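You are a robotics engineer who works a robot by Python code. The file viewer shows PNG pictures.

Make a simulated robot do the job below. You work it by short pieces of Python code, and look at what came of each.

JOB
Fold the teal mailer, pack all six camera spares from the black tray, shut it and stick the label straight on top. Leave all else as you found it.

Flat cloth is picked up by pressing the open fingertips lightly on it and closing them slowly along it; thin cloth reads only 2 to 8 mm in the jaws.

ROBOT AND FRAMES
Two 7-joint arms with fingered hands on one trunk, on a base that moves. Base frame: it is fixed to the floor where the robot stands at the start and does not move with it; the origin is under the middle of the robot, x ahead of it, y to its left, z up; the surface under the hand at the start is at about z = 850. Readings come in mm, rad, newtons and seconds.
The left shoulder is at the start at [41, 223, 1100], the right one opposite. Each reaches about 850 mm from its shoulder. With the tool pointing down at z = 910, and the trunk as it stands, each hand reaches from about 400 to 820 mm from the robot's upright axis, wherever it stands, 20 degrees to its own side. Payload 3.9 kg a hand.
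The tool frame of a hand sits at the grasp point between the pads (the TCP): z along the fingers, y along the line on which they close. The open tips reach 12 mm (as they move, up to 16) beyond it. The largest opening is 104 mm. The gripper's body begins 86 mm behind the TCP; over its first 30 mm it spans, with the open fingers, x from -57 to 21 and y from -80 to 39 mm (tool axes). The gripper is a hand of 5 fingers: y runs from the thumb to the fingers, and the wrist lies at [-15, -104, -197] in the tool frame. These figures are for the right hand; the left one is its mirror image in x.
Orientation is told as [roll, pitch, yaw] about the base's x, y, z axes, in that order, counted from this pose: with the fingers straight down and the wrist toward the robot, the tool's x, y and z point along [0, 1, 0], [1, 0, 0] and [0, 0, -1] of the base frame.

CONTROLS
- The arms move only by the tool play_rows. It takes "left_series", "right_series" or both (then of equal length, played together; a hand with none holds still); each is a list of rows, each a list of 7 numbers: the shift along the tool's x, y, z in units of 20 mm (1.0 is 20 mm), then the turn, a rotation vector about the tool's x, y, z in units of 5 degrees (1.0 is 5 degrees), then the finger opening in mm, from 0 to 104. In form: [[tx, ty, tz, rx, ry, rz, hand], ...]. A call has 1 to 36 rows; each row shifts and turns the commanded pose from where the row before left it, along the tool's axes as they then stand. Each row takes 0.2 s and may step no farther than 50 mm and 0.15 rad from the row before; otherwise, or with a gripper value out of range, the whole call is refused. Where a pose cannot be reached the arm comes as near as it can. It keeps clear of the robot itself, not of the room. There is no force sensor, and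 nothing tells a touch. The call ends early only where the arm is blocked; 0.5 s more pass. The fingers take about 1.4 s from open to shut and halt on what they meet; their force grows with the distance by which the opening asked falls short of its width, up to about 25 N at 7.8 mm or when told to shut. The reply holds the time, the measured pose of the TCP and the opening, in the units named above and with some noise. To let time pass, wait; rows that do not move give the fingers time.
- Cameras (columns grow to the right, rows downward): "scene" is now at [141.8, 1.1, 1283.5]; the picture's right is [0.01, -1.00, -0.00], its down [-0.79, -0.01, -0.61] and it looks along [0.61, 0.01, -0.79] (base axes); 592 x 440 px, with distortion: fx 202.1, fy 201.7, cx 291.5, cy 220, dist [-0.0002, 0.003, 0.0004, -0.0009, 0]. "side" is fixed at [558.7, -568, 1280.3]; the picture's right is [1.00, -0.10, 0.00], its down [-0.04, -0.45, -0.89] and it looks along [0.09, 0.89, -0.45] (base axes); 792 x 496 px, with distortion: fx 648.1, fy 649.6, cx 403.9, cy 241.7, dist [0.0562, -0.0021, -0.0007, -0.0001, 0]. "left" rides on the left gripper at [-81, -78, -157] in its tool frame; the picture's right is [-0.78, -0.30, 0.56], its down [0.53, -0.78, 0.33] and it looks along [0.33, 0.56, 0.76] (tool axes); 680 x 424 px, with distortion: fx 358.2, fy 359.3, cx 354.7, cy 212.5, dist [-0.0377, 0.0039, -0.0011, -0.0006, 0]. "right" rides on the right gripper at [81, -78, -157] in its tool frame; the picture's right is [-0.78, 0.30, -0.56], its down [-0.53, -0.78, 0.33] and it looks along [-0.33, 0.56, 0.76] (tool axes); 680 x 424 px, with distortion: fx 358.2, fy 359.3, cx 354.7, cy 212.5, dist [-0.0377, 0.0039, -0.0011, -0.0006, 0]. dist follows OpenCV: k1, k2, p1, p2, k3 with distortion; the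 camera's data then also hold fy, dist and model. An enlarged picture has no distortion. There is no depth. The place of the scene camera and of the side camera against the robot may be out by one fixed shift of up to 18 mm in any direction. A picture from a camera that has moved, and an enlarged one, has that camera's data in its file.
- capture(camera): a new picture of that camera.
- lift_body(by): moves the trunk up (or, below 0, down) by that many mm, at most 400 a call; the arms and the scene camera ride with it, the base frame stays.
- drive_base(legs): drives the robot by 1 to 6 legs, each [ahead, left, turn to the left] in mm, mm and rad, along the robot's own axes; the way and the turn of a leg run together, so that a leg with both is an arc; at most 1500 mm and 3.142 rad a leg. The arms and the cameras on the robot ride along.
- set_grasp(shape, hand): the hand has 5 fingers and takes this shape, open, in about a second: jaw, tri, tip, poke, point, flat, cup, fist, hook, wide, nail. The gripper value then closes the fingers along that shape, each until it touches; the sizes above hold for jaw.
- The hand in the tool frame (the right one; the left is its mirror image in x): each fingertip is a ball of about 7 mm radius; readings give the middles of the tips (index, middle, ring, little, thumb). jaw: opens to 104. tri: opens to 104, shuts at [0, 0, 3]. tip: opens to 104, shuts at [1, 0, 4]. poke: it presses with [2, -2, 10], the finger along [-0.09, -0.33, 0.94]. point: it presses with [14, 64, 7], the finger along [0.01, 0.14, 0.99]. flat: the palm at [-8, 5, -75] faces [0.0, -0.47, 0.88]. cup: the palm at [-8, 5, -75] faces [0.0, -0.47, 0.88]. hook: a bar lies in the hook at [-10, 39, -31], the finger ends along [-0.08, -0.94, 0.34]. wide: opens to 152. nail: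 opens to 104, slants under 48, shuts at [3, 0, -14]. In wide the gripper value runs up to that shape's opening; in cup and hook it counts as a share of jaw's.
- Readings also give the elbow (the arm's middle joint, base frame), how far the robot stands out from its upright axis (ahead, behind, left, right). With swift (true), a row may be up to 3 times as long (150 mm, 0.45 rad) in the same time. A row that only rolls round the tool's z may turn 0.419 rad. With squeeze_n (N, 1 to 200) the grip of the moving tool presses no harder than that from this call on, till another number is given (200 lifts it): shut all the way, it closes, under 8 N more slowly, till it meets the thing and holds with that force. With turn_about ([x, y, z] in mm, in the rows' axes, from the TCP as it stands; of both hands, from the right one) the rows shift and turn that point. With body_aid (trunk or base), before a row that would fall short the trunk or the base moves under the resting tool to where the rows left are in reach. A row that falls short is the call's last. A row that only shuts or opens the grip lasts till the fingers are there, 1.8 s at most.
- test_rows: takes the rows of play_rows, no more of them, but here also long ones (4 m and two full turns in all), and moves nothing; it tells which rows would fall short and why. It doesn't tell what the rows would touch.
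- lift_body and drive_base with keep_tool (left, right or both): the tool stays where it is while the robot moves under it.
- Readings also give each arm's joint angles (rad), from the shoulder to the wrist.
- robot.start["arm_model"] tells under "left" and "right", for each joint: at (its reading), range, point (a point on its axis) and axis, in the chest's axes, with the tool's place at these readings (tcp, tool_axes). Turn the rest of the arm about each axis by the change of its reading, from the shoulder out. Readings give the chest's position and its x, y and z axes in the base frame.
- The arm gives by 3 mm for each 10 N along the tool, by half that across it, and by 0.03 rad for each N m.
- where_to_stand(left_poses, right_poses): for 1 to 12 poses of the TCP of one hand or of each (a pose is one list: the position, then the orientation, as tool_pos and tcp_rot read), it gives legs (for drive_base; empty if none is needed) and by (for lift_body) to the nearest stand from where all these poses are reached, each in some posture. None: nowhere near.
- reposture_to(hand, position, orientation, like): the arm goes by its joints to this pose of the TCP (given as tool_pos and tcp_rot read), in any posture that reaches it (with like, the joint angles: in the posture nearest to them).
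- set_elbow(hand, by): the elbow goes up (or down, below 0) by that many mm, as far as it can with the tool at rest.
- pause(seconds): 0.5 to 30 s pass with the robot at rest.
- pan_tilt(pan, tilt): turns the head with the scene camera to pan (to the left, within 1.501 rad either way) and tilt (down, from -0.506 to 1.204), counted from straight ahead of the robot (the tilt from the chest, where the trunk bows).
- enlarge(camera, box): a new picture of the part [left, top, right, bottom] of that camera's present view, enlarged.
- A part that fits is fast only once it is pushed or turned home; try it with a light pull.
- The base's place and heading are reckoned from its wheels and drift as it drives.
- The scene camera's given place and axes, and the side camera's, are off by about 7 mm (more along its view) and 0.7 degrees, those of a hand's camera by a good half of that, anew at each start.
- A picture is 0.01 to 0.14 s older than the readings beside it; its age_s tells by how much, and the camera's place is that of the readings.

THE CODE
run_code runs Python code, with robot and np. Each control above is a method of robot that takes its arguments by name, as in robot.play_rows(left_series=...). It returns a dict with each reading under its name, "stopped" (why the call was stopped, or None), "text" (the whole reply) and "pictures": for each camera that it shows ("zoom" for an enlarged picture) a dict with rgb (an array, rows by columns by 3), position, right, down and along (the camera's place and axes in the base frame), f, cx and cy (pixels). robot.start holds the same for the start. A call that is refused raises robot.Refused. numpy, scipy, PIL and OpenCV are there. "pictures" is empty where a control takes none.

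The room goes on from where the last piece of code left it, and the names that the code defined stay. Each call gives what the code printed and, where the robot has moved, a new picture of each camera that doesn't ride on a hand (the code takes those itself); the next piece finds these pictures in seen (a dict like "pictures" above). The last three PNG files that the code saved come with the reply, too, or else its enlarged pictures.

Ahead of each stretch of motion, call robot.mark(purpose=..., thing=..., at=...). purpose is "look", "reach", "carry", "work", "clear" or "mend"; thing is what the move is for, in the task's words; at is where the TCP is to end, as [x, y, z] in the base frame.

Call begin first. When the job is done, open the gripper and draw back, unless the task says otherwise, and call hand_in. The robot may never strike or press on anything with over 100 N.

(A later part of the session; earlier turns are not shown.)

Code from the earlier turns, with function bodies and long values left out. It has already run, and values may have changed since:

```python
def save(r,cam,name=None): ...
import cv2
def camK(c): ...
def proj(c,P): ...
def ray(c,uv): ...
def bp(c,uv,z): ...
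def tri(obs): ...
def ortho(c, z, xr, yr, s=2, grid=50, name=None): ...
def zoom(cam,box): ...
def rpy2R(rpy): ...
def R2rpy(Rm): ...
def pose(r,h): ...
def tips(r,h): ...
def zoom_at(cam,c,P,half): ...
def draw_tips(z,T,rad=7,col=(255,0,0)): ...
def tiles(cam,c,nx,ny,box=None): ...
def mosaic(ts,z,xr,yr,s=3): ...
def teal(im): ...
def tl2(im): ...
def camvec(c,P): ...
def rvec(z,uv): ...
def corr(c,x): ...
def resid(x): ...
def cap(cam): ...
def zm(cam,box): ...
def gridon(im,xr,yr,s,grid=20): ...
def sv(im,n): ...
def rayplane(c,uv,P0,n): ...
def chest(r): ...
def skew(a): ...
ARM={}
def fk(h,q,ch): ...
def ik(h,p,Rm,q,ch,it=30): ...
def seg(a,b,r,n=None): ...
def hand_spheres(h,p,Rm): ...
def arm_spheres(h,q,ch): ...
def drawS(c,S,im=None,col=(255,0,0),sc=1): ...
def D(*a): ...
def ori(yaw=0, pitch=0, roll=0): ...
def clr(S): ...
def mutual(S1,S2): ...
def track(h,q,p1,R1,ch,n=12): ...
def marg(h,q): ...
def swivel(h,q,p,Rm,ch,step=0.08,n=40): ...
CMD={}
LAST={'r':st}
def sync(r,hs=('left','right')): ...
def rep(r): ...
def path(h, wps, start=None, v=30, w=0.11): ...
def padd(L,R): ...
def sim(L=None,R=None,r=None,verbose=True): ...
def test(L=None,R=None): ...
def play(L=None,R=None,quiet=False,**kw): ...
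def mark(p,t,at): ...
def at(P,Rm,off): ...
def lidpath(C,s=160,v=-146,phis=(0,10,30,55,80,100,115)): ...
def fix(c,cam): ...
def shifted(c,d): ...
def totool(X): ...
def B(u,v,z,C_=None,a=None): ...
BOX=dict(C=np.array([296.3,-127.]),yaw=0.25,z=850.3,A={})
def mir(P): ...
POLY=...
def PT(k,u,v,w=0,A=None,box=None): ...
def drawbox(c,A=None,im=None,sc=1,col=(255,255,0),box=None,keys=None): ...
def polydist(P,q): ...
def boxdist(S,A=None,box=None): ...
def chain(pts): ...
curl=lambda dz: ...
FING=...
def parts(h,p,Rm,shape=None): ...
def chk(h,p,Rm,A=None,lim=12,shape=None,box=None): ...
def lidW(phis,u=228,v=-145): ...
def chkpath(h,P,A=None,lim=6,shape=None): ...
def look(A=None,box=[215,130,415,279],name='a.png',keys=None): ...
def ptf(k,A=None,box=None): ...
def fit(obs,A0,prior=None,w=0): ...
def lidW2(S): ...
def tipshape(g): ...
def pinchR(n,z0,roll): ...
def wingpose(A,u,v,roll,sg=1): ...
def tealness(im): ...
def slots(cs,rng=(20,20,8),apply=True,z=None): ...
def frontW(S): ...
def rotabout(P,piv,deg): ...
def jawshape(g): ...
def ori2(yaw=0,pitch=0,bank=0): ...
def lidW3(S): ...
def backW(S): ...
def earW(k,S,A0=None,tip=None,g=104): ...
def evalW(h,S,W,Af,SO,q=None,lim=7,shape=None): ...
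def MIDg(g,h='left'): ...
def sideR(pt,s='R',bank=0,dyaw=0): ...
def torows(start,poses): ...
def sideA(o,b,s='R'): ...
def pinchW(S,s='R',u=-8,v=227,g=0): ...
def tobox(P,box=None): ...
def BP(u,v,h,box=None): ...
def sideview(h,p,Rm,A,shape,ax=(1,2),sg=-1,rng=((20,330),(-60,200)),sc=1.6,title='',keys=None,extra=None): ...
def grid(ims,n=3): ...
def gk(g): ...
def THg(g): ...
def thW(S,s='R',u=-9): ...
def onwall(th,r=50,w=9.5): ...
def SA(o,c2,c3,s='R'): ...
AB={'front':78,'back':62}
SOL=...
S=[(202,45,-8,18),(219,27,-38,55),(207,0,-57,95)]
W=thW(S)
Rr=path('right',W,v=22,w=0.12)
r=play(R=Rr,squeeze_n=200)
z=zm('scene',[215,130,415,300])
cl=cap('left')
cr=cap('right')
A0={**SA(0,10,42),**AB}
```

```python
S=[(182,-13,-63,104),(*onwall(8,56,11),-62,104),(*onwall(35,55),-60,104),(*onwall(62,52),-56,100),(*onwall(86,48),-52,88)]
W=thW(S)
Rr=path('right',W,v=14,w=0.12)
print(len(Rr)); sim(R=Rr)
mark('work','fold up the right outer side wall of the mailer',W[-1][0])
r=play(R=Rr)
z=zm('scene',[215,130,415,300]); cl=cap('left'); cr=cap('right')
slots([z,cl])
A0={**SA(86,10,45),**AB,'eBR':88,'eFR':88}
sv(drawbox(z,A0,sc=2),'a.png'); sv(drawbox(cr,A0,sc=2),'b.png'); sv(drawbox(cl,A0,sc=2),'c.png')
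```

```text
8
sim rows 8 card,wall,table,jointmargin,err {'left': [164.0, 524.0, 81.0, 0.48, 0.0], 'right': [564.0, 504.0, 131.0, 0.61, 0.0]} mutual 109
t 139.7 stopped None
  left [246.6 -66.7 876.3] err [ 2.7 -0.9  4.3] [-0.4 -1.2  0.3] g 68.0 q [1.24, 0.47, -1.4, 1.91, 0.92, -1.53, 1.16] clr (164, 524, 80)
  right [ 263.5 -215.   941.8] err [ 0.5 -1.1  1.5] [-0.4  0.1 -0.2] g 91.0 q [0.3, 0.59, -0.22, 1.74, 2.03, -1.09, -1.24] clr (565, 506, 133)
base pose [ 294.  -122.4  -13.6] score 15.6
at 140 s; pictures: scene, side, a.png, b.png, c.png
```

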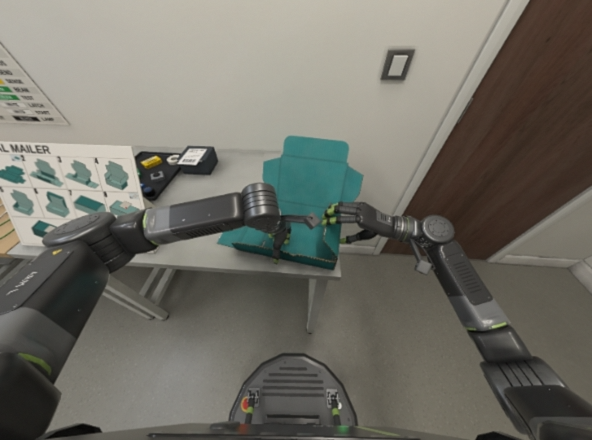

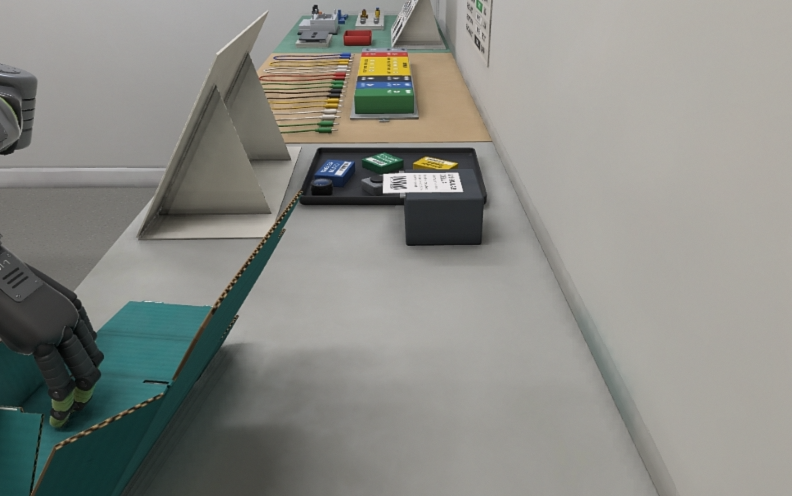

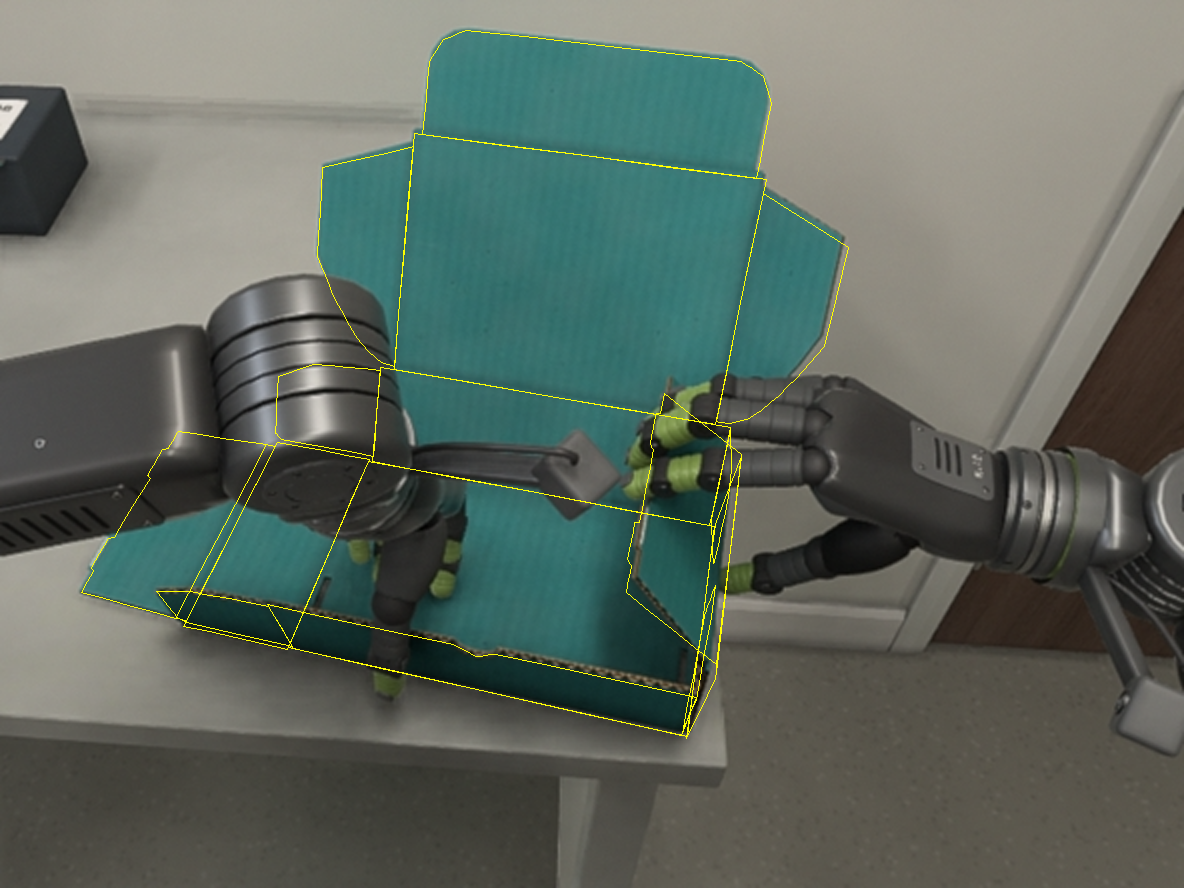

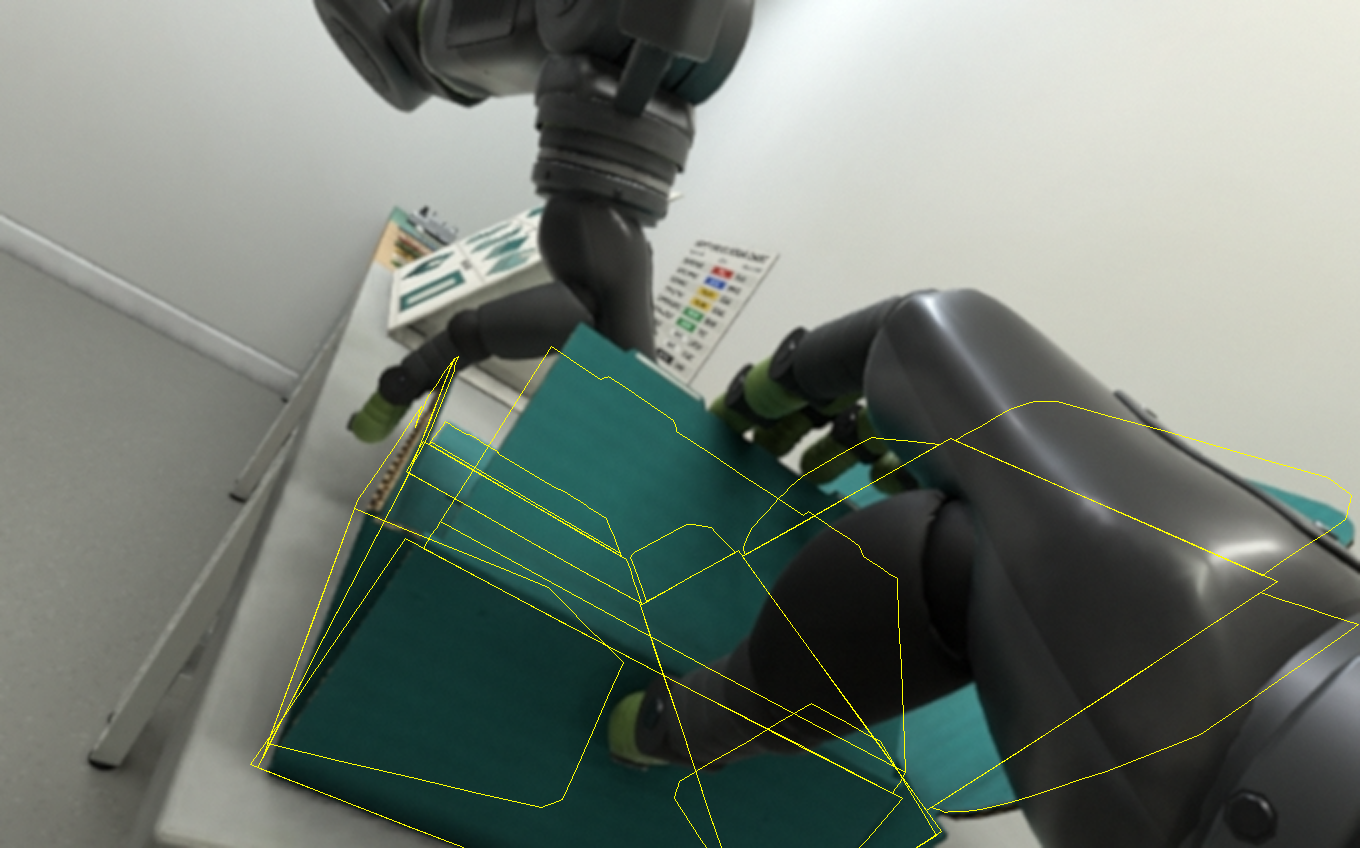

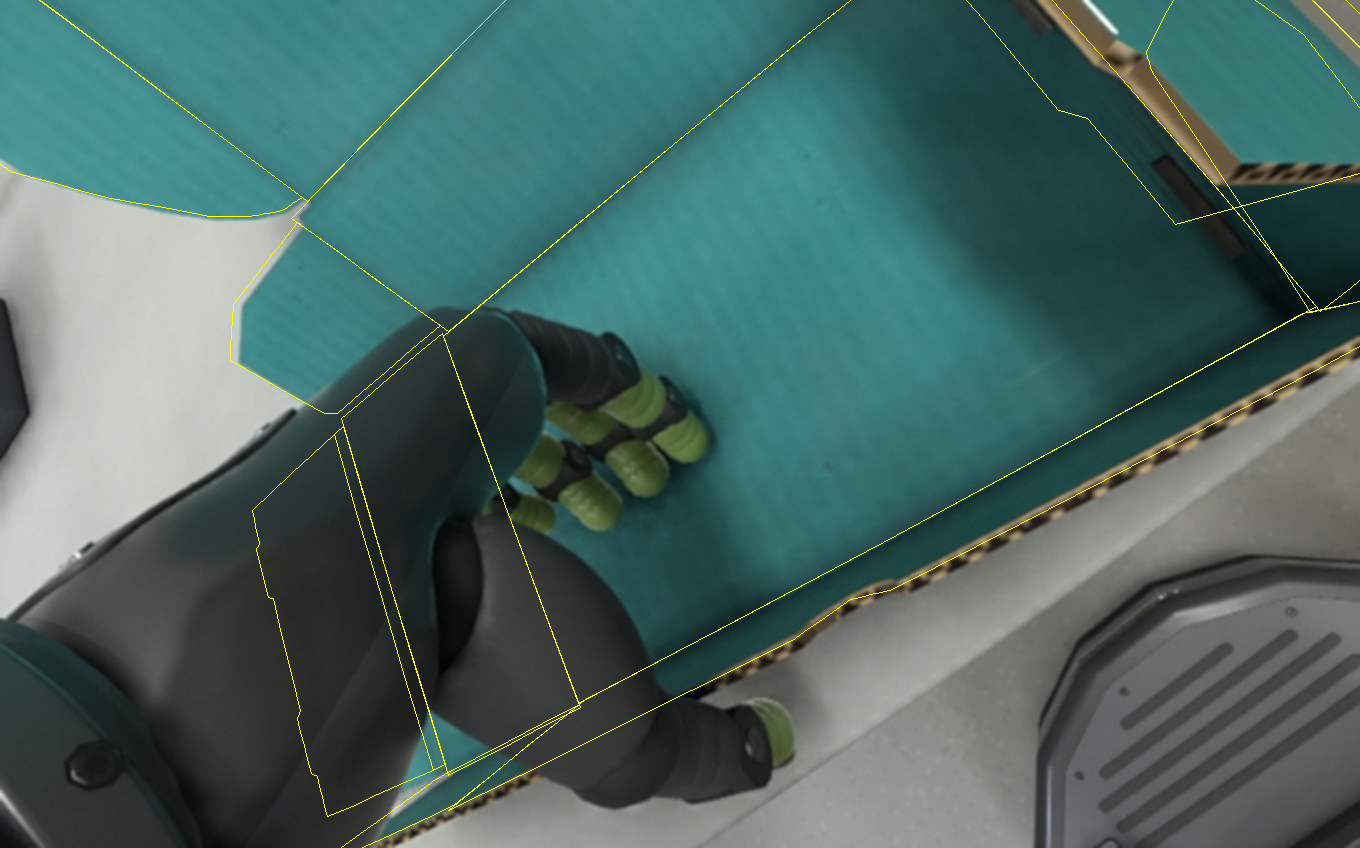

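```python
BOX['C']=np.array([293.5,-122.2]); BOX['yaw']=-13.1
S=[(124,47,-46,62,SA(89,15,47)),(123.5,45,-27,49,SA(90,25,70)),(123.5,42,-8,42,SA(90,40,86))]
W=thW(S)
evalW('right',S,W,lambda s:{**AB,'eBR':90,'eFR':90,**s[4]},SOL,shape=gk)
Rr=path('right',W,v=10,w=0.09)
print(len(Rr)); sim(R=Rr)
mark('work','roll the right inner wall of the mailer over the ears',W[-1][0])
r=play(R=Rr,squeeze_n=12)
z=zm('scene',[215,130,415,300]); cl=cap('left'); cr=cap('right')
slots([z,cl],apply=False)
print(tobox(tips(r,'right')).round(1))
A0={**SA(90,40,86),'front':82,'back':80,'eBR':90,'eFR':90}
sv(drawbox(z,A0,sc=2),'a.png'); sv(drawbox(cr,A0,sc=2),'b.png'); sv(drawbox(cl,A0,sc=2),'c.png')
```

```text
124 [ 0.33  0.62 -0.26  1.75  1.96 -1.08 -1.18] 0 ['index[18/18]-iR -2', 'mid[20/20]-iR -3', 'ring[18/18]-iR 2', 'thumb[20/20]-eFR 5', 'thumb[20/20]-oR 1'] 83 560
123.5 [ 0.51  0.71 -0.46  1.83  1.68 -1.1  -0.86] 0 ['index[18/18]-iR -2', 'mid[20/20]-iR -2', 'ring[18/18]-iR 2', 'thumb[20/20]-eFR 4', 'thumb[20/20]-oR 1'] 82 534
123.5 [ 0.73  0.69 -0.66  1.85  1.42 -1.28 -0.59] 0 ['index[18/18]-iR -0', 'mid[20/20]-iR -0', 'ring[17/17]-iR 3', 'thumb[20/20]-eFR 4', 'thumb[20/20]-oR 1'] 71 507
10
sim rows 10 card,wall,table,jointmargin,err {'left': [164.0, 524.0, 80.0, 0.48, 0.0], 'right': [507.0, 493.0, 109.0, 0.66, 0.0]} mutual 84
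t 142.5 stopped None
  left [244.7 -66.8 877. ] err [ 0.8 -1.   5. ] [-0.7 -1.2  0. ] g 73.9 q [1.24, 0.47, -1.4, 1.91, 0.92, -1.53, 1.16] clr (164, 527, 80)
  right [ 265.1 -210.4  905.6] err [2.  2.6 6.1] [ 0.3 -1.3 -0.1] g 58.3 q [0.72, 0.7, -0.64, 1.88, 1.41, -1.27, -0.58] clr (505, 498, 117)
base pose [ 296. -124.  -15.] score 8.2
[[ -13.8  -52.3   56.3]
 [   2.3  -56.9   55.9]
 [  20.3  -53.5   61.2]
 [  34.8  -53.7   75.7]
 [  -7.9 -127.6   45.8]]
at 143 s; pictures: scene, side, a.png, b.png, c.png
```

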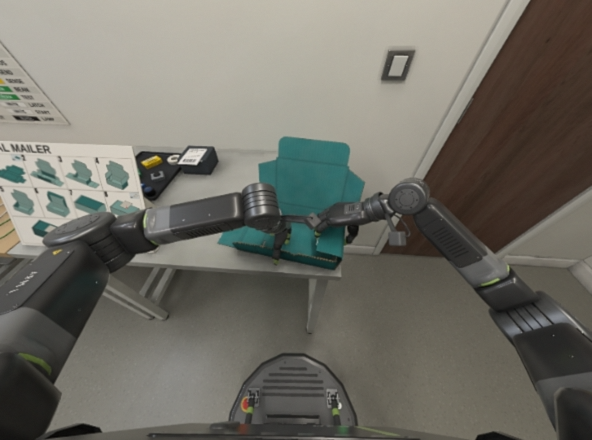

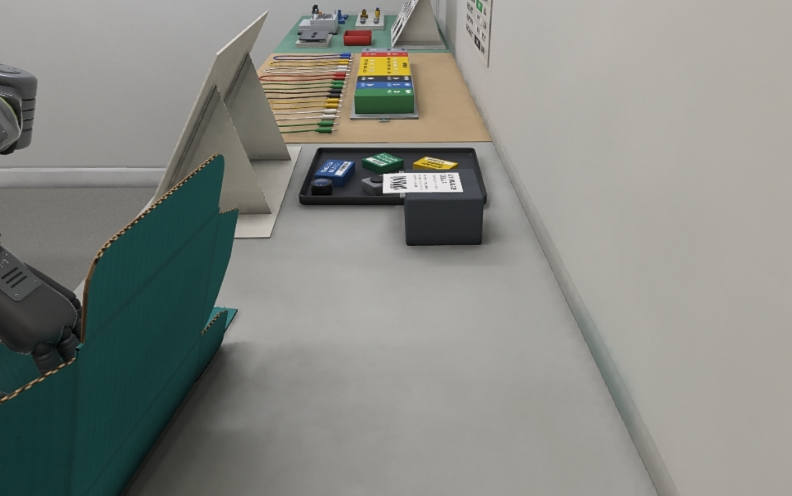

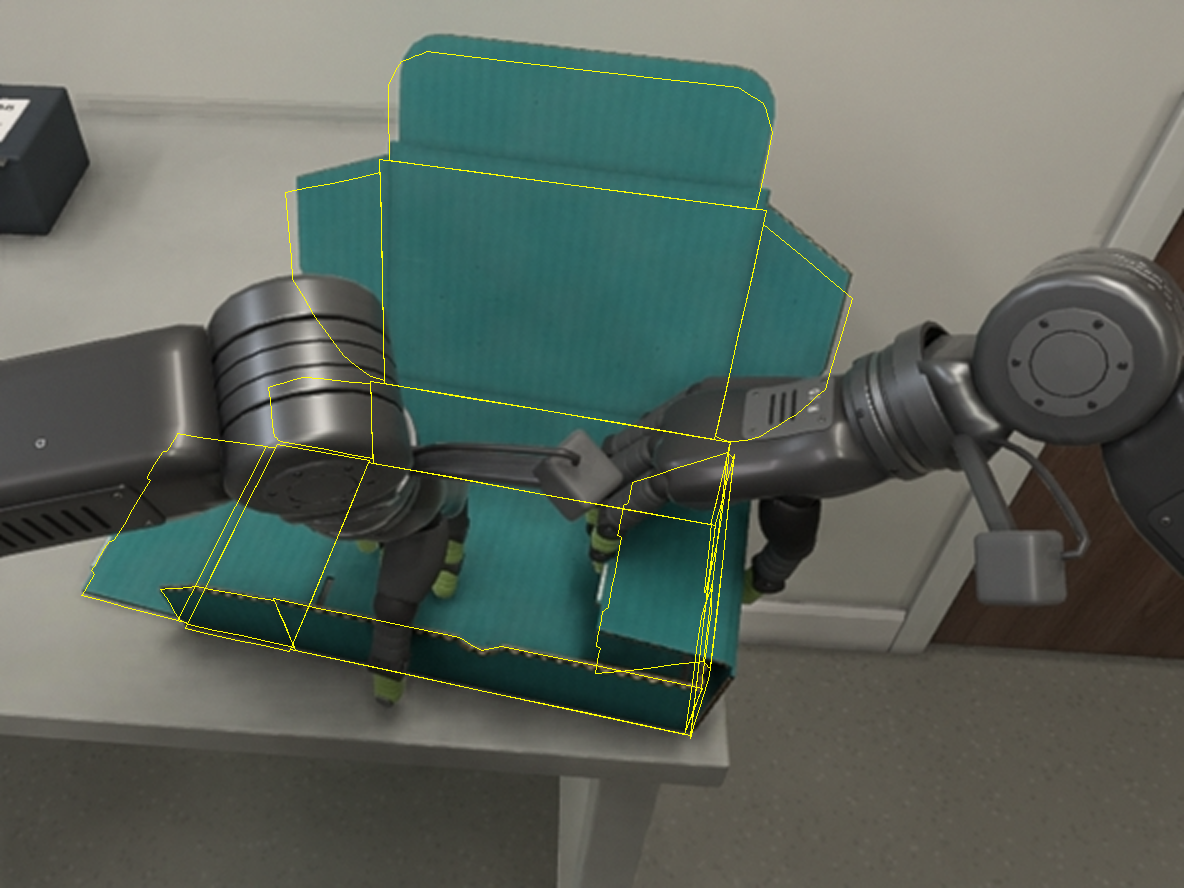

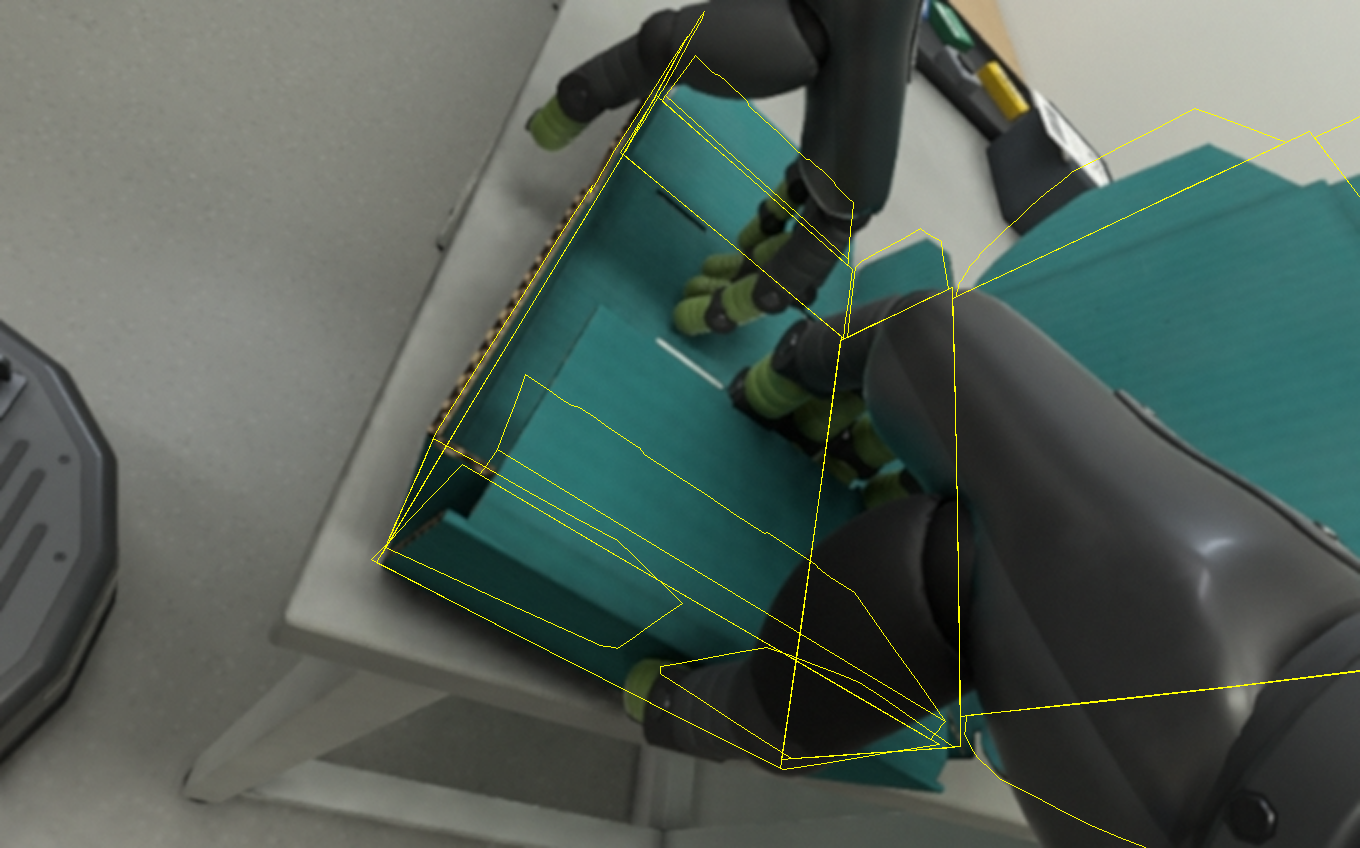

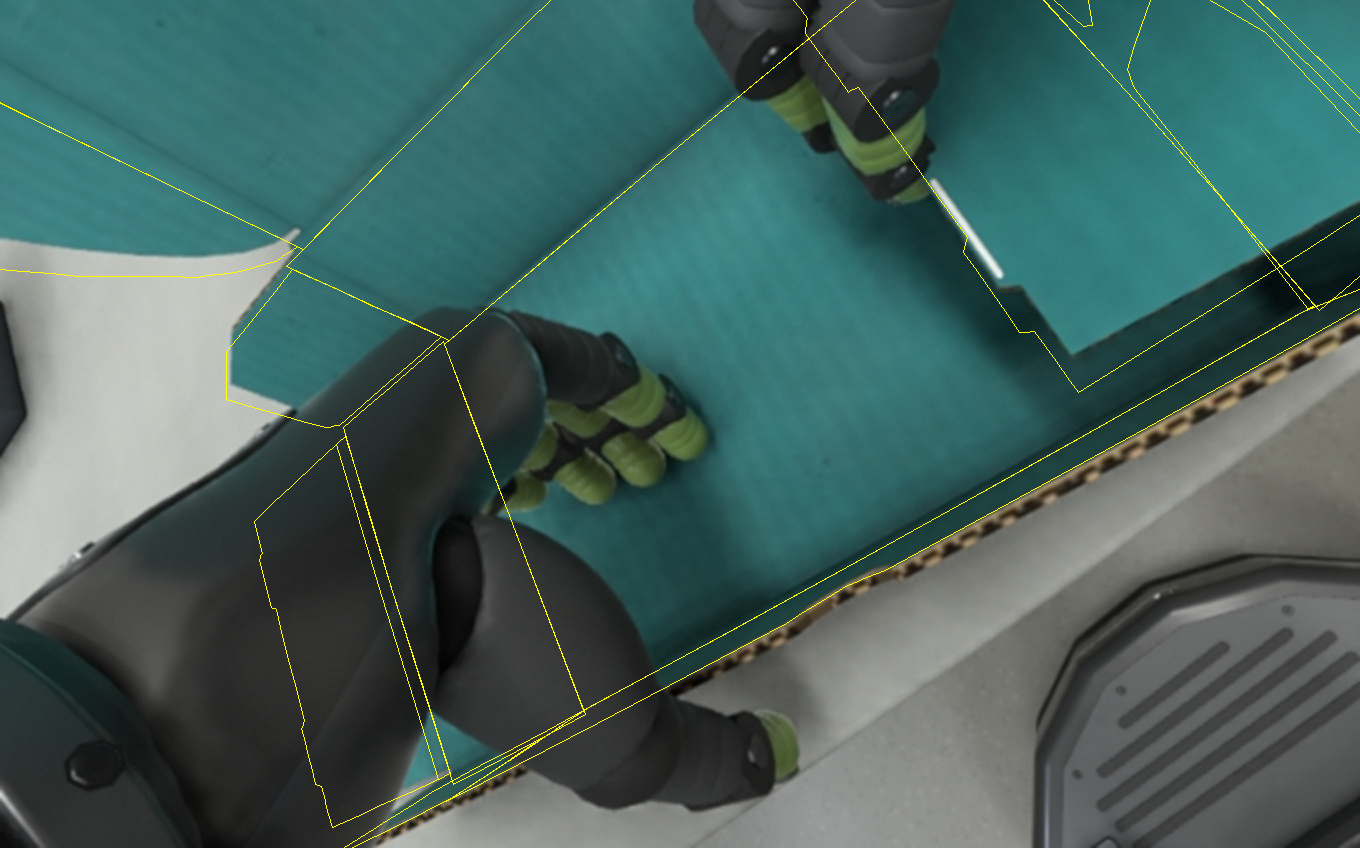

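```python
zr=zm('right',[160,130,400,330]); sv(cv2.resize(zr['rgb'],None,fx=2,fy=2,interpolation=cv2.INTER_CUBIC),'a.png')
zs=zm('scene',[295,205,375,280]); sv(cv2.resize(zs['rgb'],None,fx=2,fy=2,interpolation=cv2.INTER_CUBIC),'b.png')
A1=fit([(cr,2,[('oR',-75,-177.7,447,510),('iR',-71,-184.3,466,520),('iR',-68,-247,603,305)]),(z,2,[('iR',-68,-247,603,633),('oR',-75,-177.7,733,677),('iR',-71,-184.3,725,665),('lid',282.5,101.3,392,142)]),(cl,2,[('iR',-68,-247,1073,355)])],{'oR':85,'sR':30,'iR':75,'back':76})
print(r['text'])
sv(sideview('right',*pose(r,'right'),{**A1,'front':80,'eBR':90,'eFR':90},'j58',sc=3,rng=((0,250),(-30,200))),'c.png')
```

```text
{'oR': 80.2, 'sR': 38.6, 'iR': 59.1, 'back': 72.9} rms 1.73 max 4.7
clock: 142.5
left_tool_pos: [244.7, -66.8, 877.0]
left_tcp_rot: [-0.007, 0.274, -0.228]
left_grip_width: 73.9
left_shape: jaw
left_fingertips: [[-5.7, 44.0, 4.4], [12.2, 43.8, 4.0], [28.1, 46.7, -0.3], [43.3, 46.2, -14.0], [-0.9, -45.8, 2.4]]
left_joint angles: [1.239, 0.468, -1.395, 1.911, 0.923, -1.527, 1.161]
left_elbow: [133.6, 256.3, 1069.6]
right_tool_pos: [265.1, -210.4, 905.6]
right_tcp_rot: [-0.022, -0.15, 1.344]
right_grip_width: 58.3
right_shape: jaw
right_fingertips: [[6.2, 39.8, 4.4], [-9.9, 35.2, 4.4], [-28.0, 39.3, 0.1], [-42.9, 41.3, -14.0], [0.4, -36.2, 3.6]]
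right_joint angles: [0.719, 0.695, -0.642, 1.876, 1.407, -1.271, -0.583]
right_elbow: [24.4, -526.1, 979.7]
right joints allow a turn about the tool's z of: [1.745, -2.793]
trunk travel left (down, up): [-289.0, 102.0]
robot x, y, heading: [-173.8, -100.3, -0.004]
stands out: [499.0, 374.0, 418.0, 503.0]
chest position: [-191.2, -99.7, 1174.1]
chest axes: [[0.9993, -0.001, -0.0387], [0.001, 1.0, -0.0004], [0.0387, 0.0003, 0.9993]]
head pan, tilt: [0.009, 0.801]
at 143 s; pictures: a.png, b.png, c.png
```

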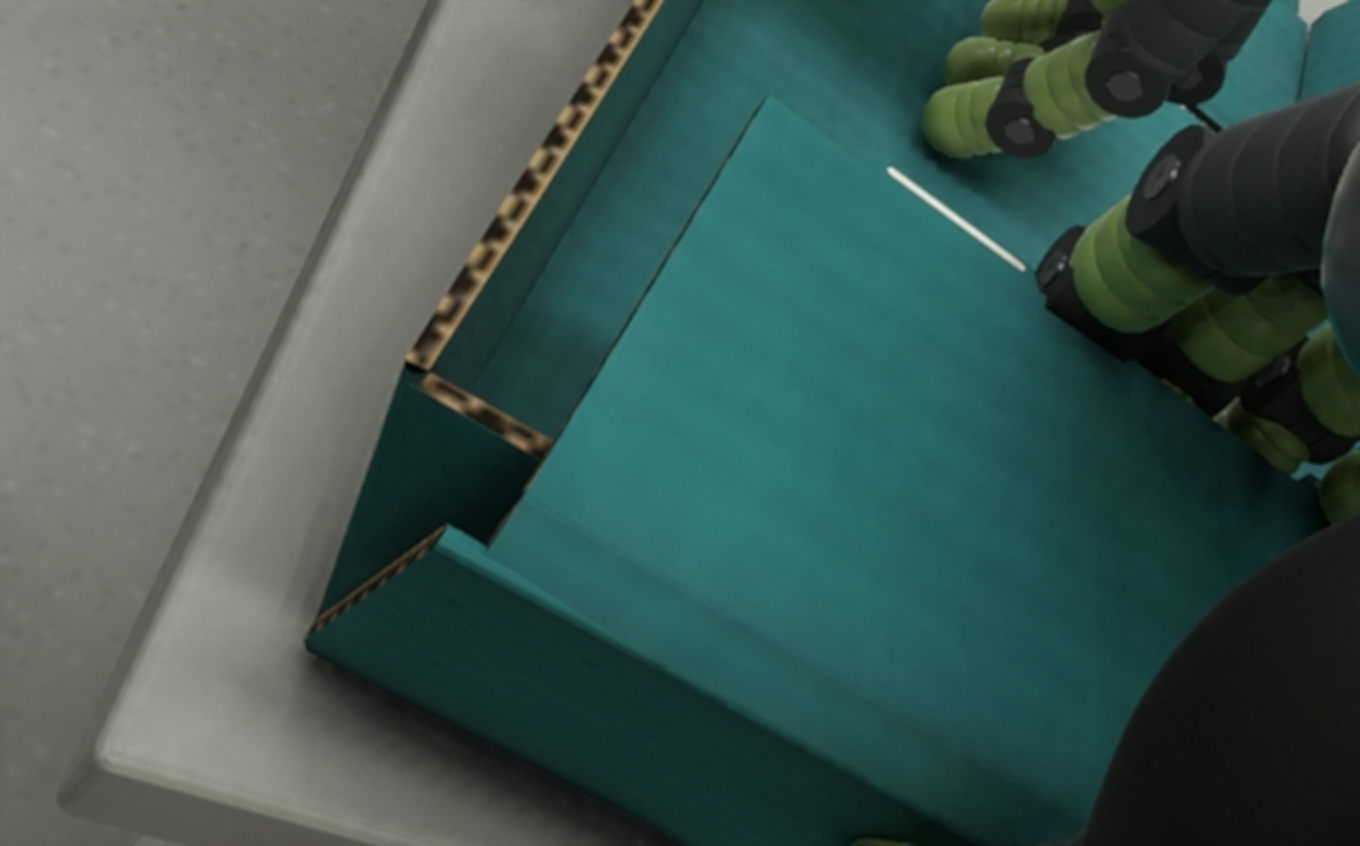

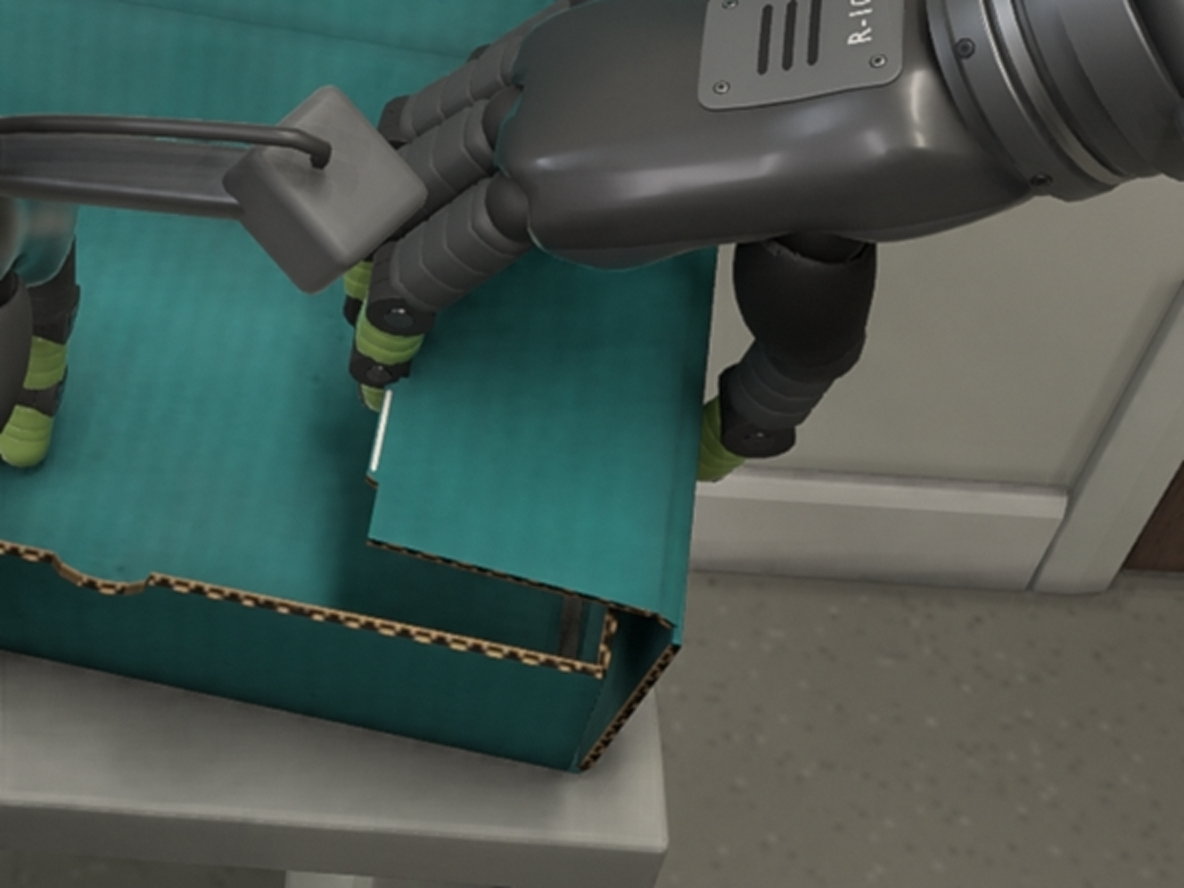

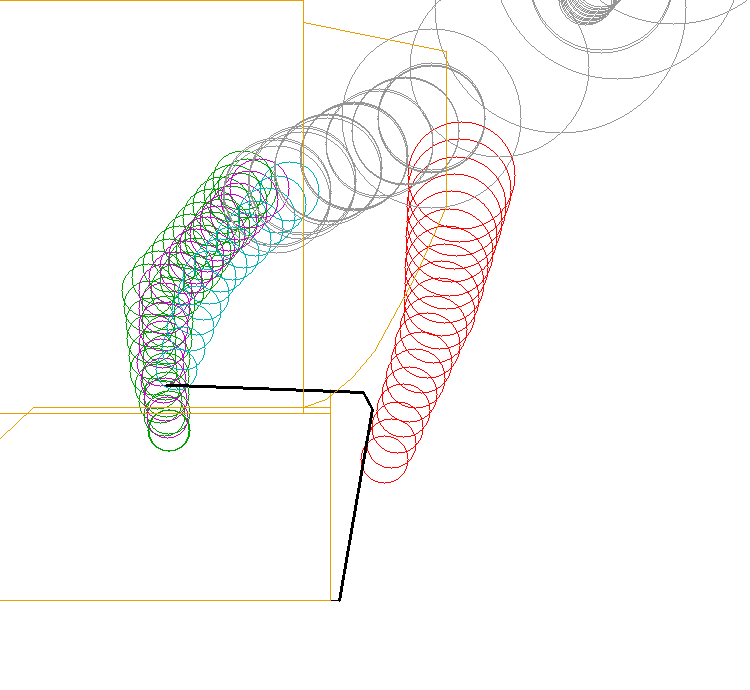

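```python
zr=zm('right',[400,300,560,424]); A2={**A1,'front':81,'eBR':90,'eFR':90}
sv(np.hstack([np.clip(zr['rgb']*1.8,0,255).astype(np.uint8),drawbox(zr,A2,sc=1)]),'a.png')
zd=zm('side',[0,130,330,496]); sv(drawbox(zd,A2,sc=2,keys=['back','lid','tuck','wL','wR','eBL','eBR']),'b.png')
print(POLY['eBL'],POLY['wL'])
cl=cap('left'); sv(np.clip(cl['rgb']*1.3,0,255).astype(np.uint8),'c.png')
```

```text
[(77.5, 110.3), (77.5, 175), (81, 179), (120.5, 179), (133, 155), (136.5, 110.3)] [(140.5, 101.3), (142, 110), (148, 120), (156, 128.5), (180, 145), (202, 156.5), (256, 156.5), (275, 101.3)]
at 143 s; pictures: a.png, b.png, c.png
```

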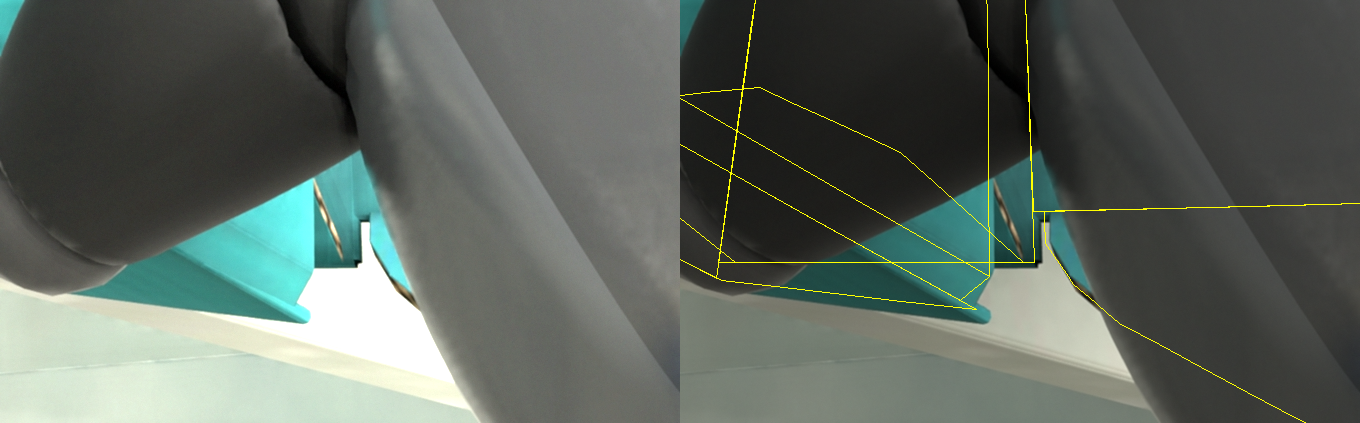

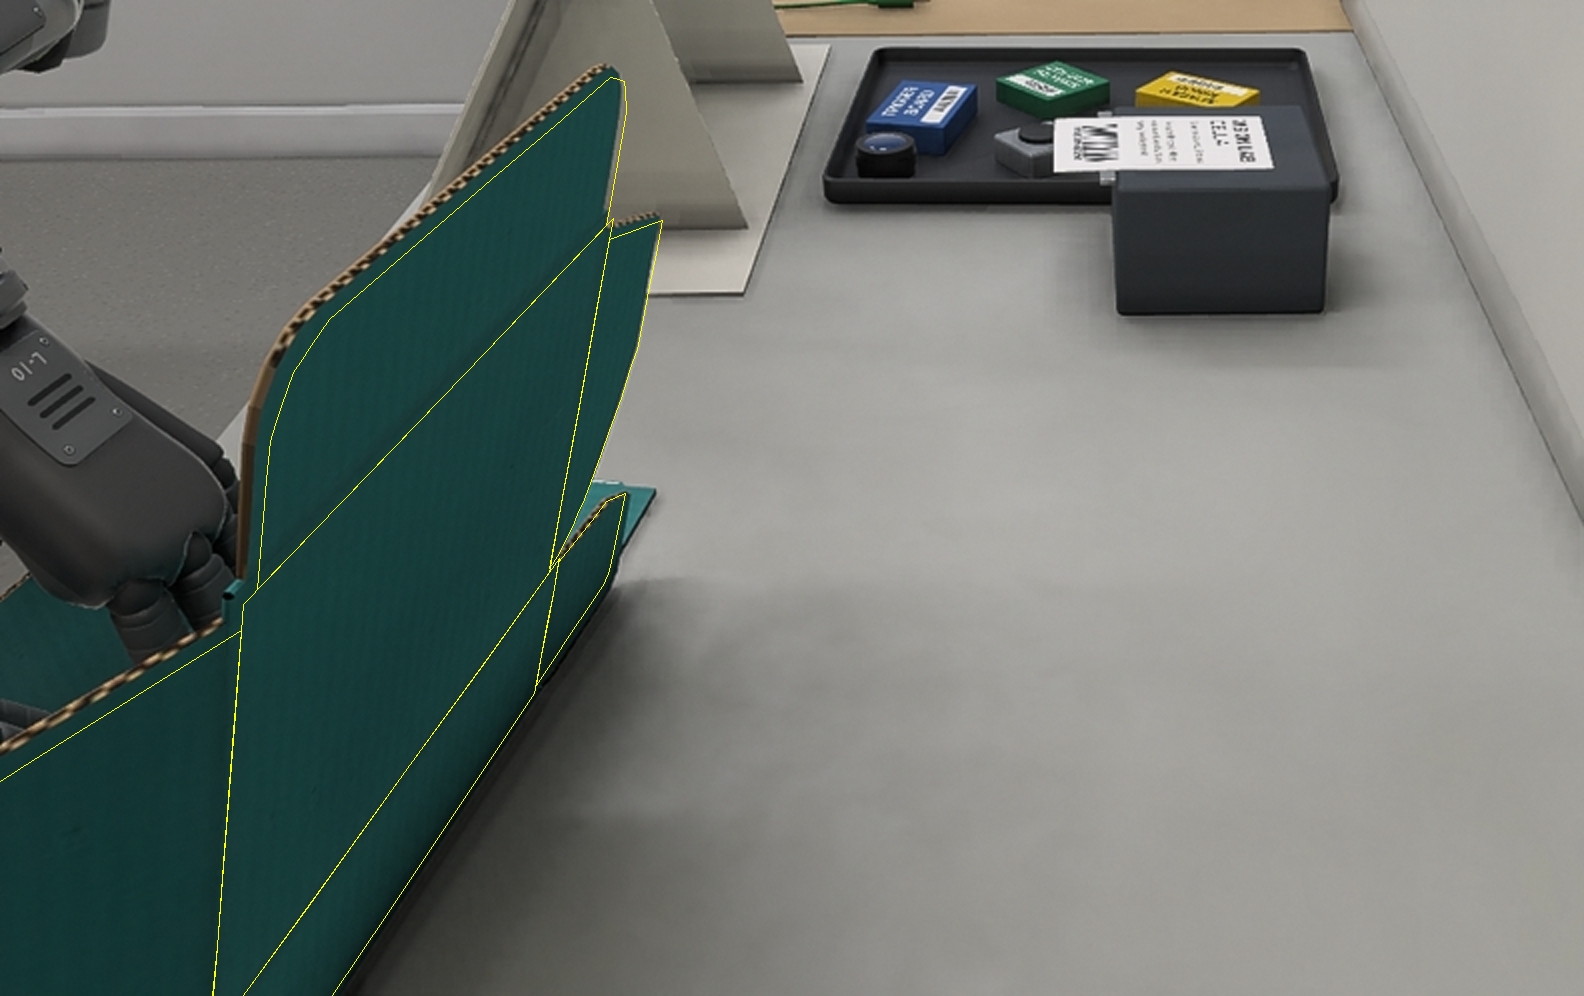

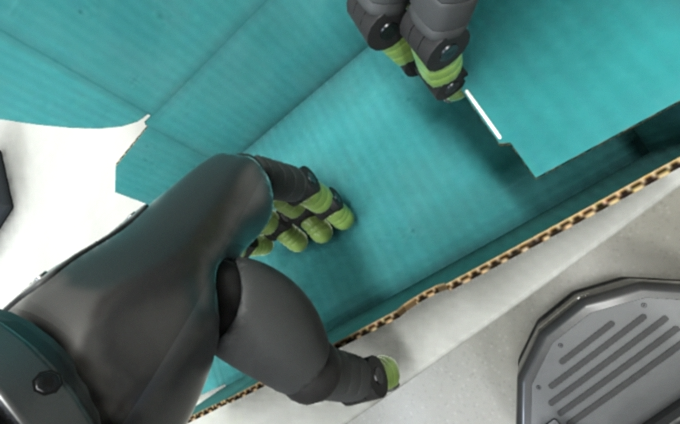

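```python
for e in (110,120,130,140):
    P=[PT('eBR',136.5,-110.3,0,{**A2,'eBR':e}),PT('eBR',134.5,-135,0,{**A2,'eBR':e})]; u=proj(zr,np.array(P)); d=u[1]-u[0]; print(e,u.round(),np.degrees(np.arctan2(-d[1],-d[0])).round())
A3={**A1,'back':74,'front':80,'eBR':130,'eFR':86}
RL=ori2(BOX['yaw'],20,-12)
print('tool axes in box',(ptf('base')[0].T@RL).round(2))
def IDg(g,h='left'): return FING[gk(g)]['index'][-1,:3]*[1 if h=='right' else -1,1,1]
g=84
WL=[(CMD['left'][0]+[-6,8,50],CMD['left'][1],84),
    (at(BP(45,150,135),RL,IDg(g)),RL,g),
    (at(BP(112,186,145),RL,IDg(g)),RL,g),
    (at(BP(132,160,138),RL,IDg(g)),RL,g),
    (at(BP(126,122,130),RL,IDg(g)),RL,g)]
Lr=path('left',WL,v=28)
print(len(Lr)); sim(L=Lr)
for p,Rm,gg in Lr: print(tobox(p+Rm@IDg(gg)).round(),chk('left',p,Rm,{**A3,'front':76},8,gk(gg)))
pe=at(BP(75,122,134),RL,IDg(g)); A4={**A3,'back':86,'lid':14,'wL':5}
print(chk('left',pe,RL,A4,10,gk(g))); print(chk('right',*pose(r,'right'),A4,10,'j58'))
```

```text
110 [[343. 262.]
 [282. 159.]] 59.0
120 [[343. 262.]
 [286. 142.]] 65.0
130 [[343. 262.]
 [292. 129.]] 69.0
140 [[343. 262.]
 [298. 121.]] 72.0
tool axes in box [[-0.    0.94 -0.34]
 [ 0.98 -0.07 -0.2 ]
 [-0.21 -0.33 -0.92]]
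13
sim rows 13 card,wall,table,jointmargin,err {'left': [132.0, 352.0, 100.0, 0.39, 0.0], 'right': [505.0, 498.0, 117.0, 0.64, 0.0]} mutual 94
[[-21.  40.  30.]] []
[[-23.  45.  56.]] []
[[-20.  57.  76.]] []
[[-12.  76.  93.]] []
[[  2.  99. 109.]] []
[[ 18. 122. 122.]] []
[[ 36. 142. 132.]] []
[[ 55. 157. 138.]] []
[[ 82. 173. 142.]] []
[[106. 184. 145.]] []
[[124. 176. 142.]] []
[[132. 147. 135.]] []
[[126. 122. 130.]] ['index[6/18]-wL -0', 'mid[21/21]-wL 8', 'ring[6/18]-wL 8']
['index[18/18]-wL 2', 'mid[21/21]-wL 3', 'ring[18/18]-wL 7']
['index[16/18]-iR -5', 'mid[17/20]-iR -3', 'ring[18/18]-eBR 7', 'ring[16/18]-iR -5', 'little[14/14]-iR -3', 'thumb[20/20]-eFR 5', 'thumb[20/20]-oR -2', 'thumb[17/20]-sR -0', 'thumb[17/20]-iR 4', 'body[19/41]-wR -15']
at 143 s; pictures: none, as the robot has not moved
```

```python
WL[-1]=(at(BP(128,122,130),RL,IDg(g)),RL,g)
Lr=path('left',WL,v=28)
mark('mend','back wall of the mailer: reach behind the left wing to pull it upright and free the ear',WL[-1][0])
r=play(L=Lr)
z=zm('scene',[215,130,415,300]); cl=cap('left'); cr=cap('right')
slots([z,cl],apply=False)
print(tobox(tips(r,'right')).round(1),tobox(tips(r,'left')).round(1))
sv(drawbox(z,A3,sc=2),'a.png'); sv(drawbox(cr,A3,sc=2),'b.png'); sv(drawbox(cl,A3,sc=2),'c.png')
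```

```text
t 146.4 stopped None
  left [406.  -11.8 997.8] err [ 1.3  0.8 -0.9] [-0.  -0.1  0.2] g 82.0 q [1.45, 0.4, -1.15, 1.2, 1.33, -1.48, 0.54] clr (152, 363, 190)
  right [ 265.6 -210.9  905.1] err [2.5 2.1 5.6] [ 0.1 -1.4 -0.1] g 56.7 q [0.72, 0.7, -0.64, 1.88, 1.4, -1.27, -0.58] clr (506, 497, 116)
base pose [ 293.5 -126.6  -12.9] score 15.5
[[ -13.5  -55.2   55.1]
 [   3.2  -58.6   55.9]
 [  20.5  -53.9   60.9]
 [  35.3  -55.8   75.3]
 [  -7.4 -128.    45.4]] [[129.8 123.1 128.8]
 [130.3 139.6 124.8]
 [131.6 157.1 124.1]
 [136.5 174.9 135.2]
 [ 36.3 135.3 160.9]]
at 146 s; pictures: scene, side, a.png, b.png, c.png
```

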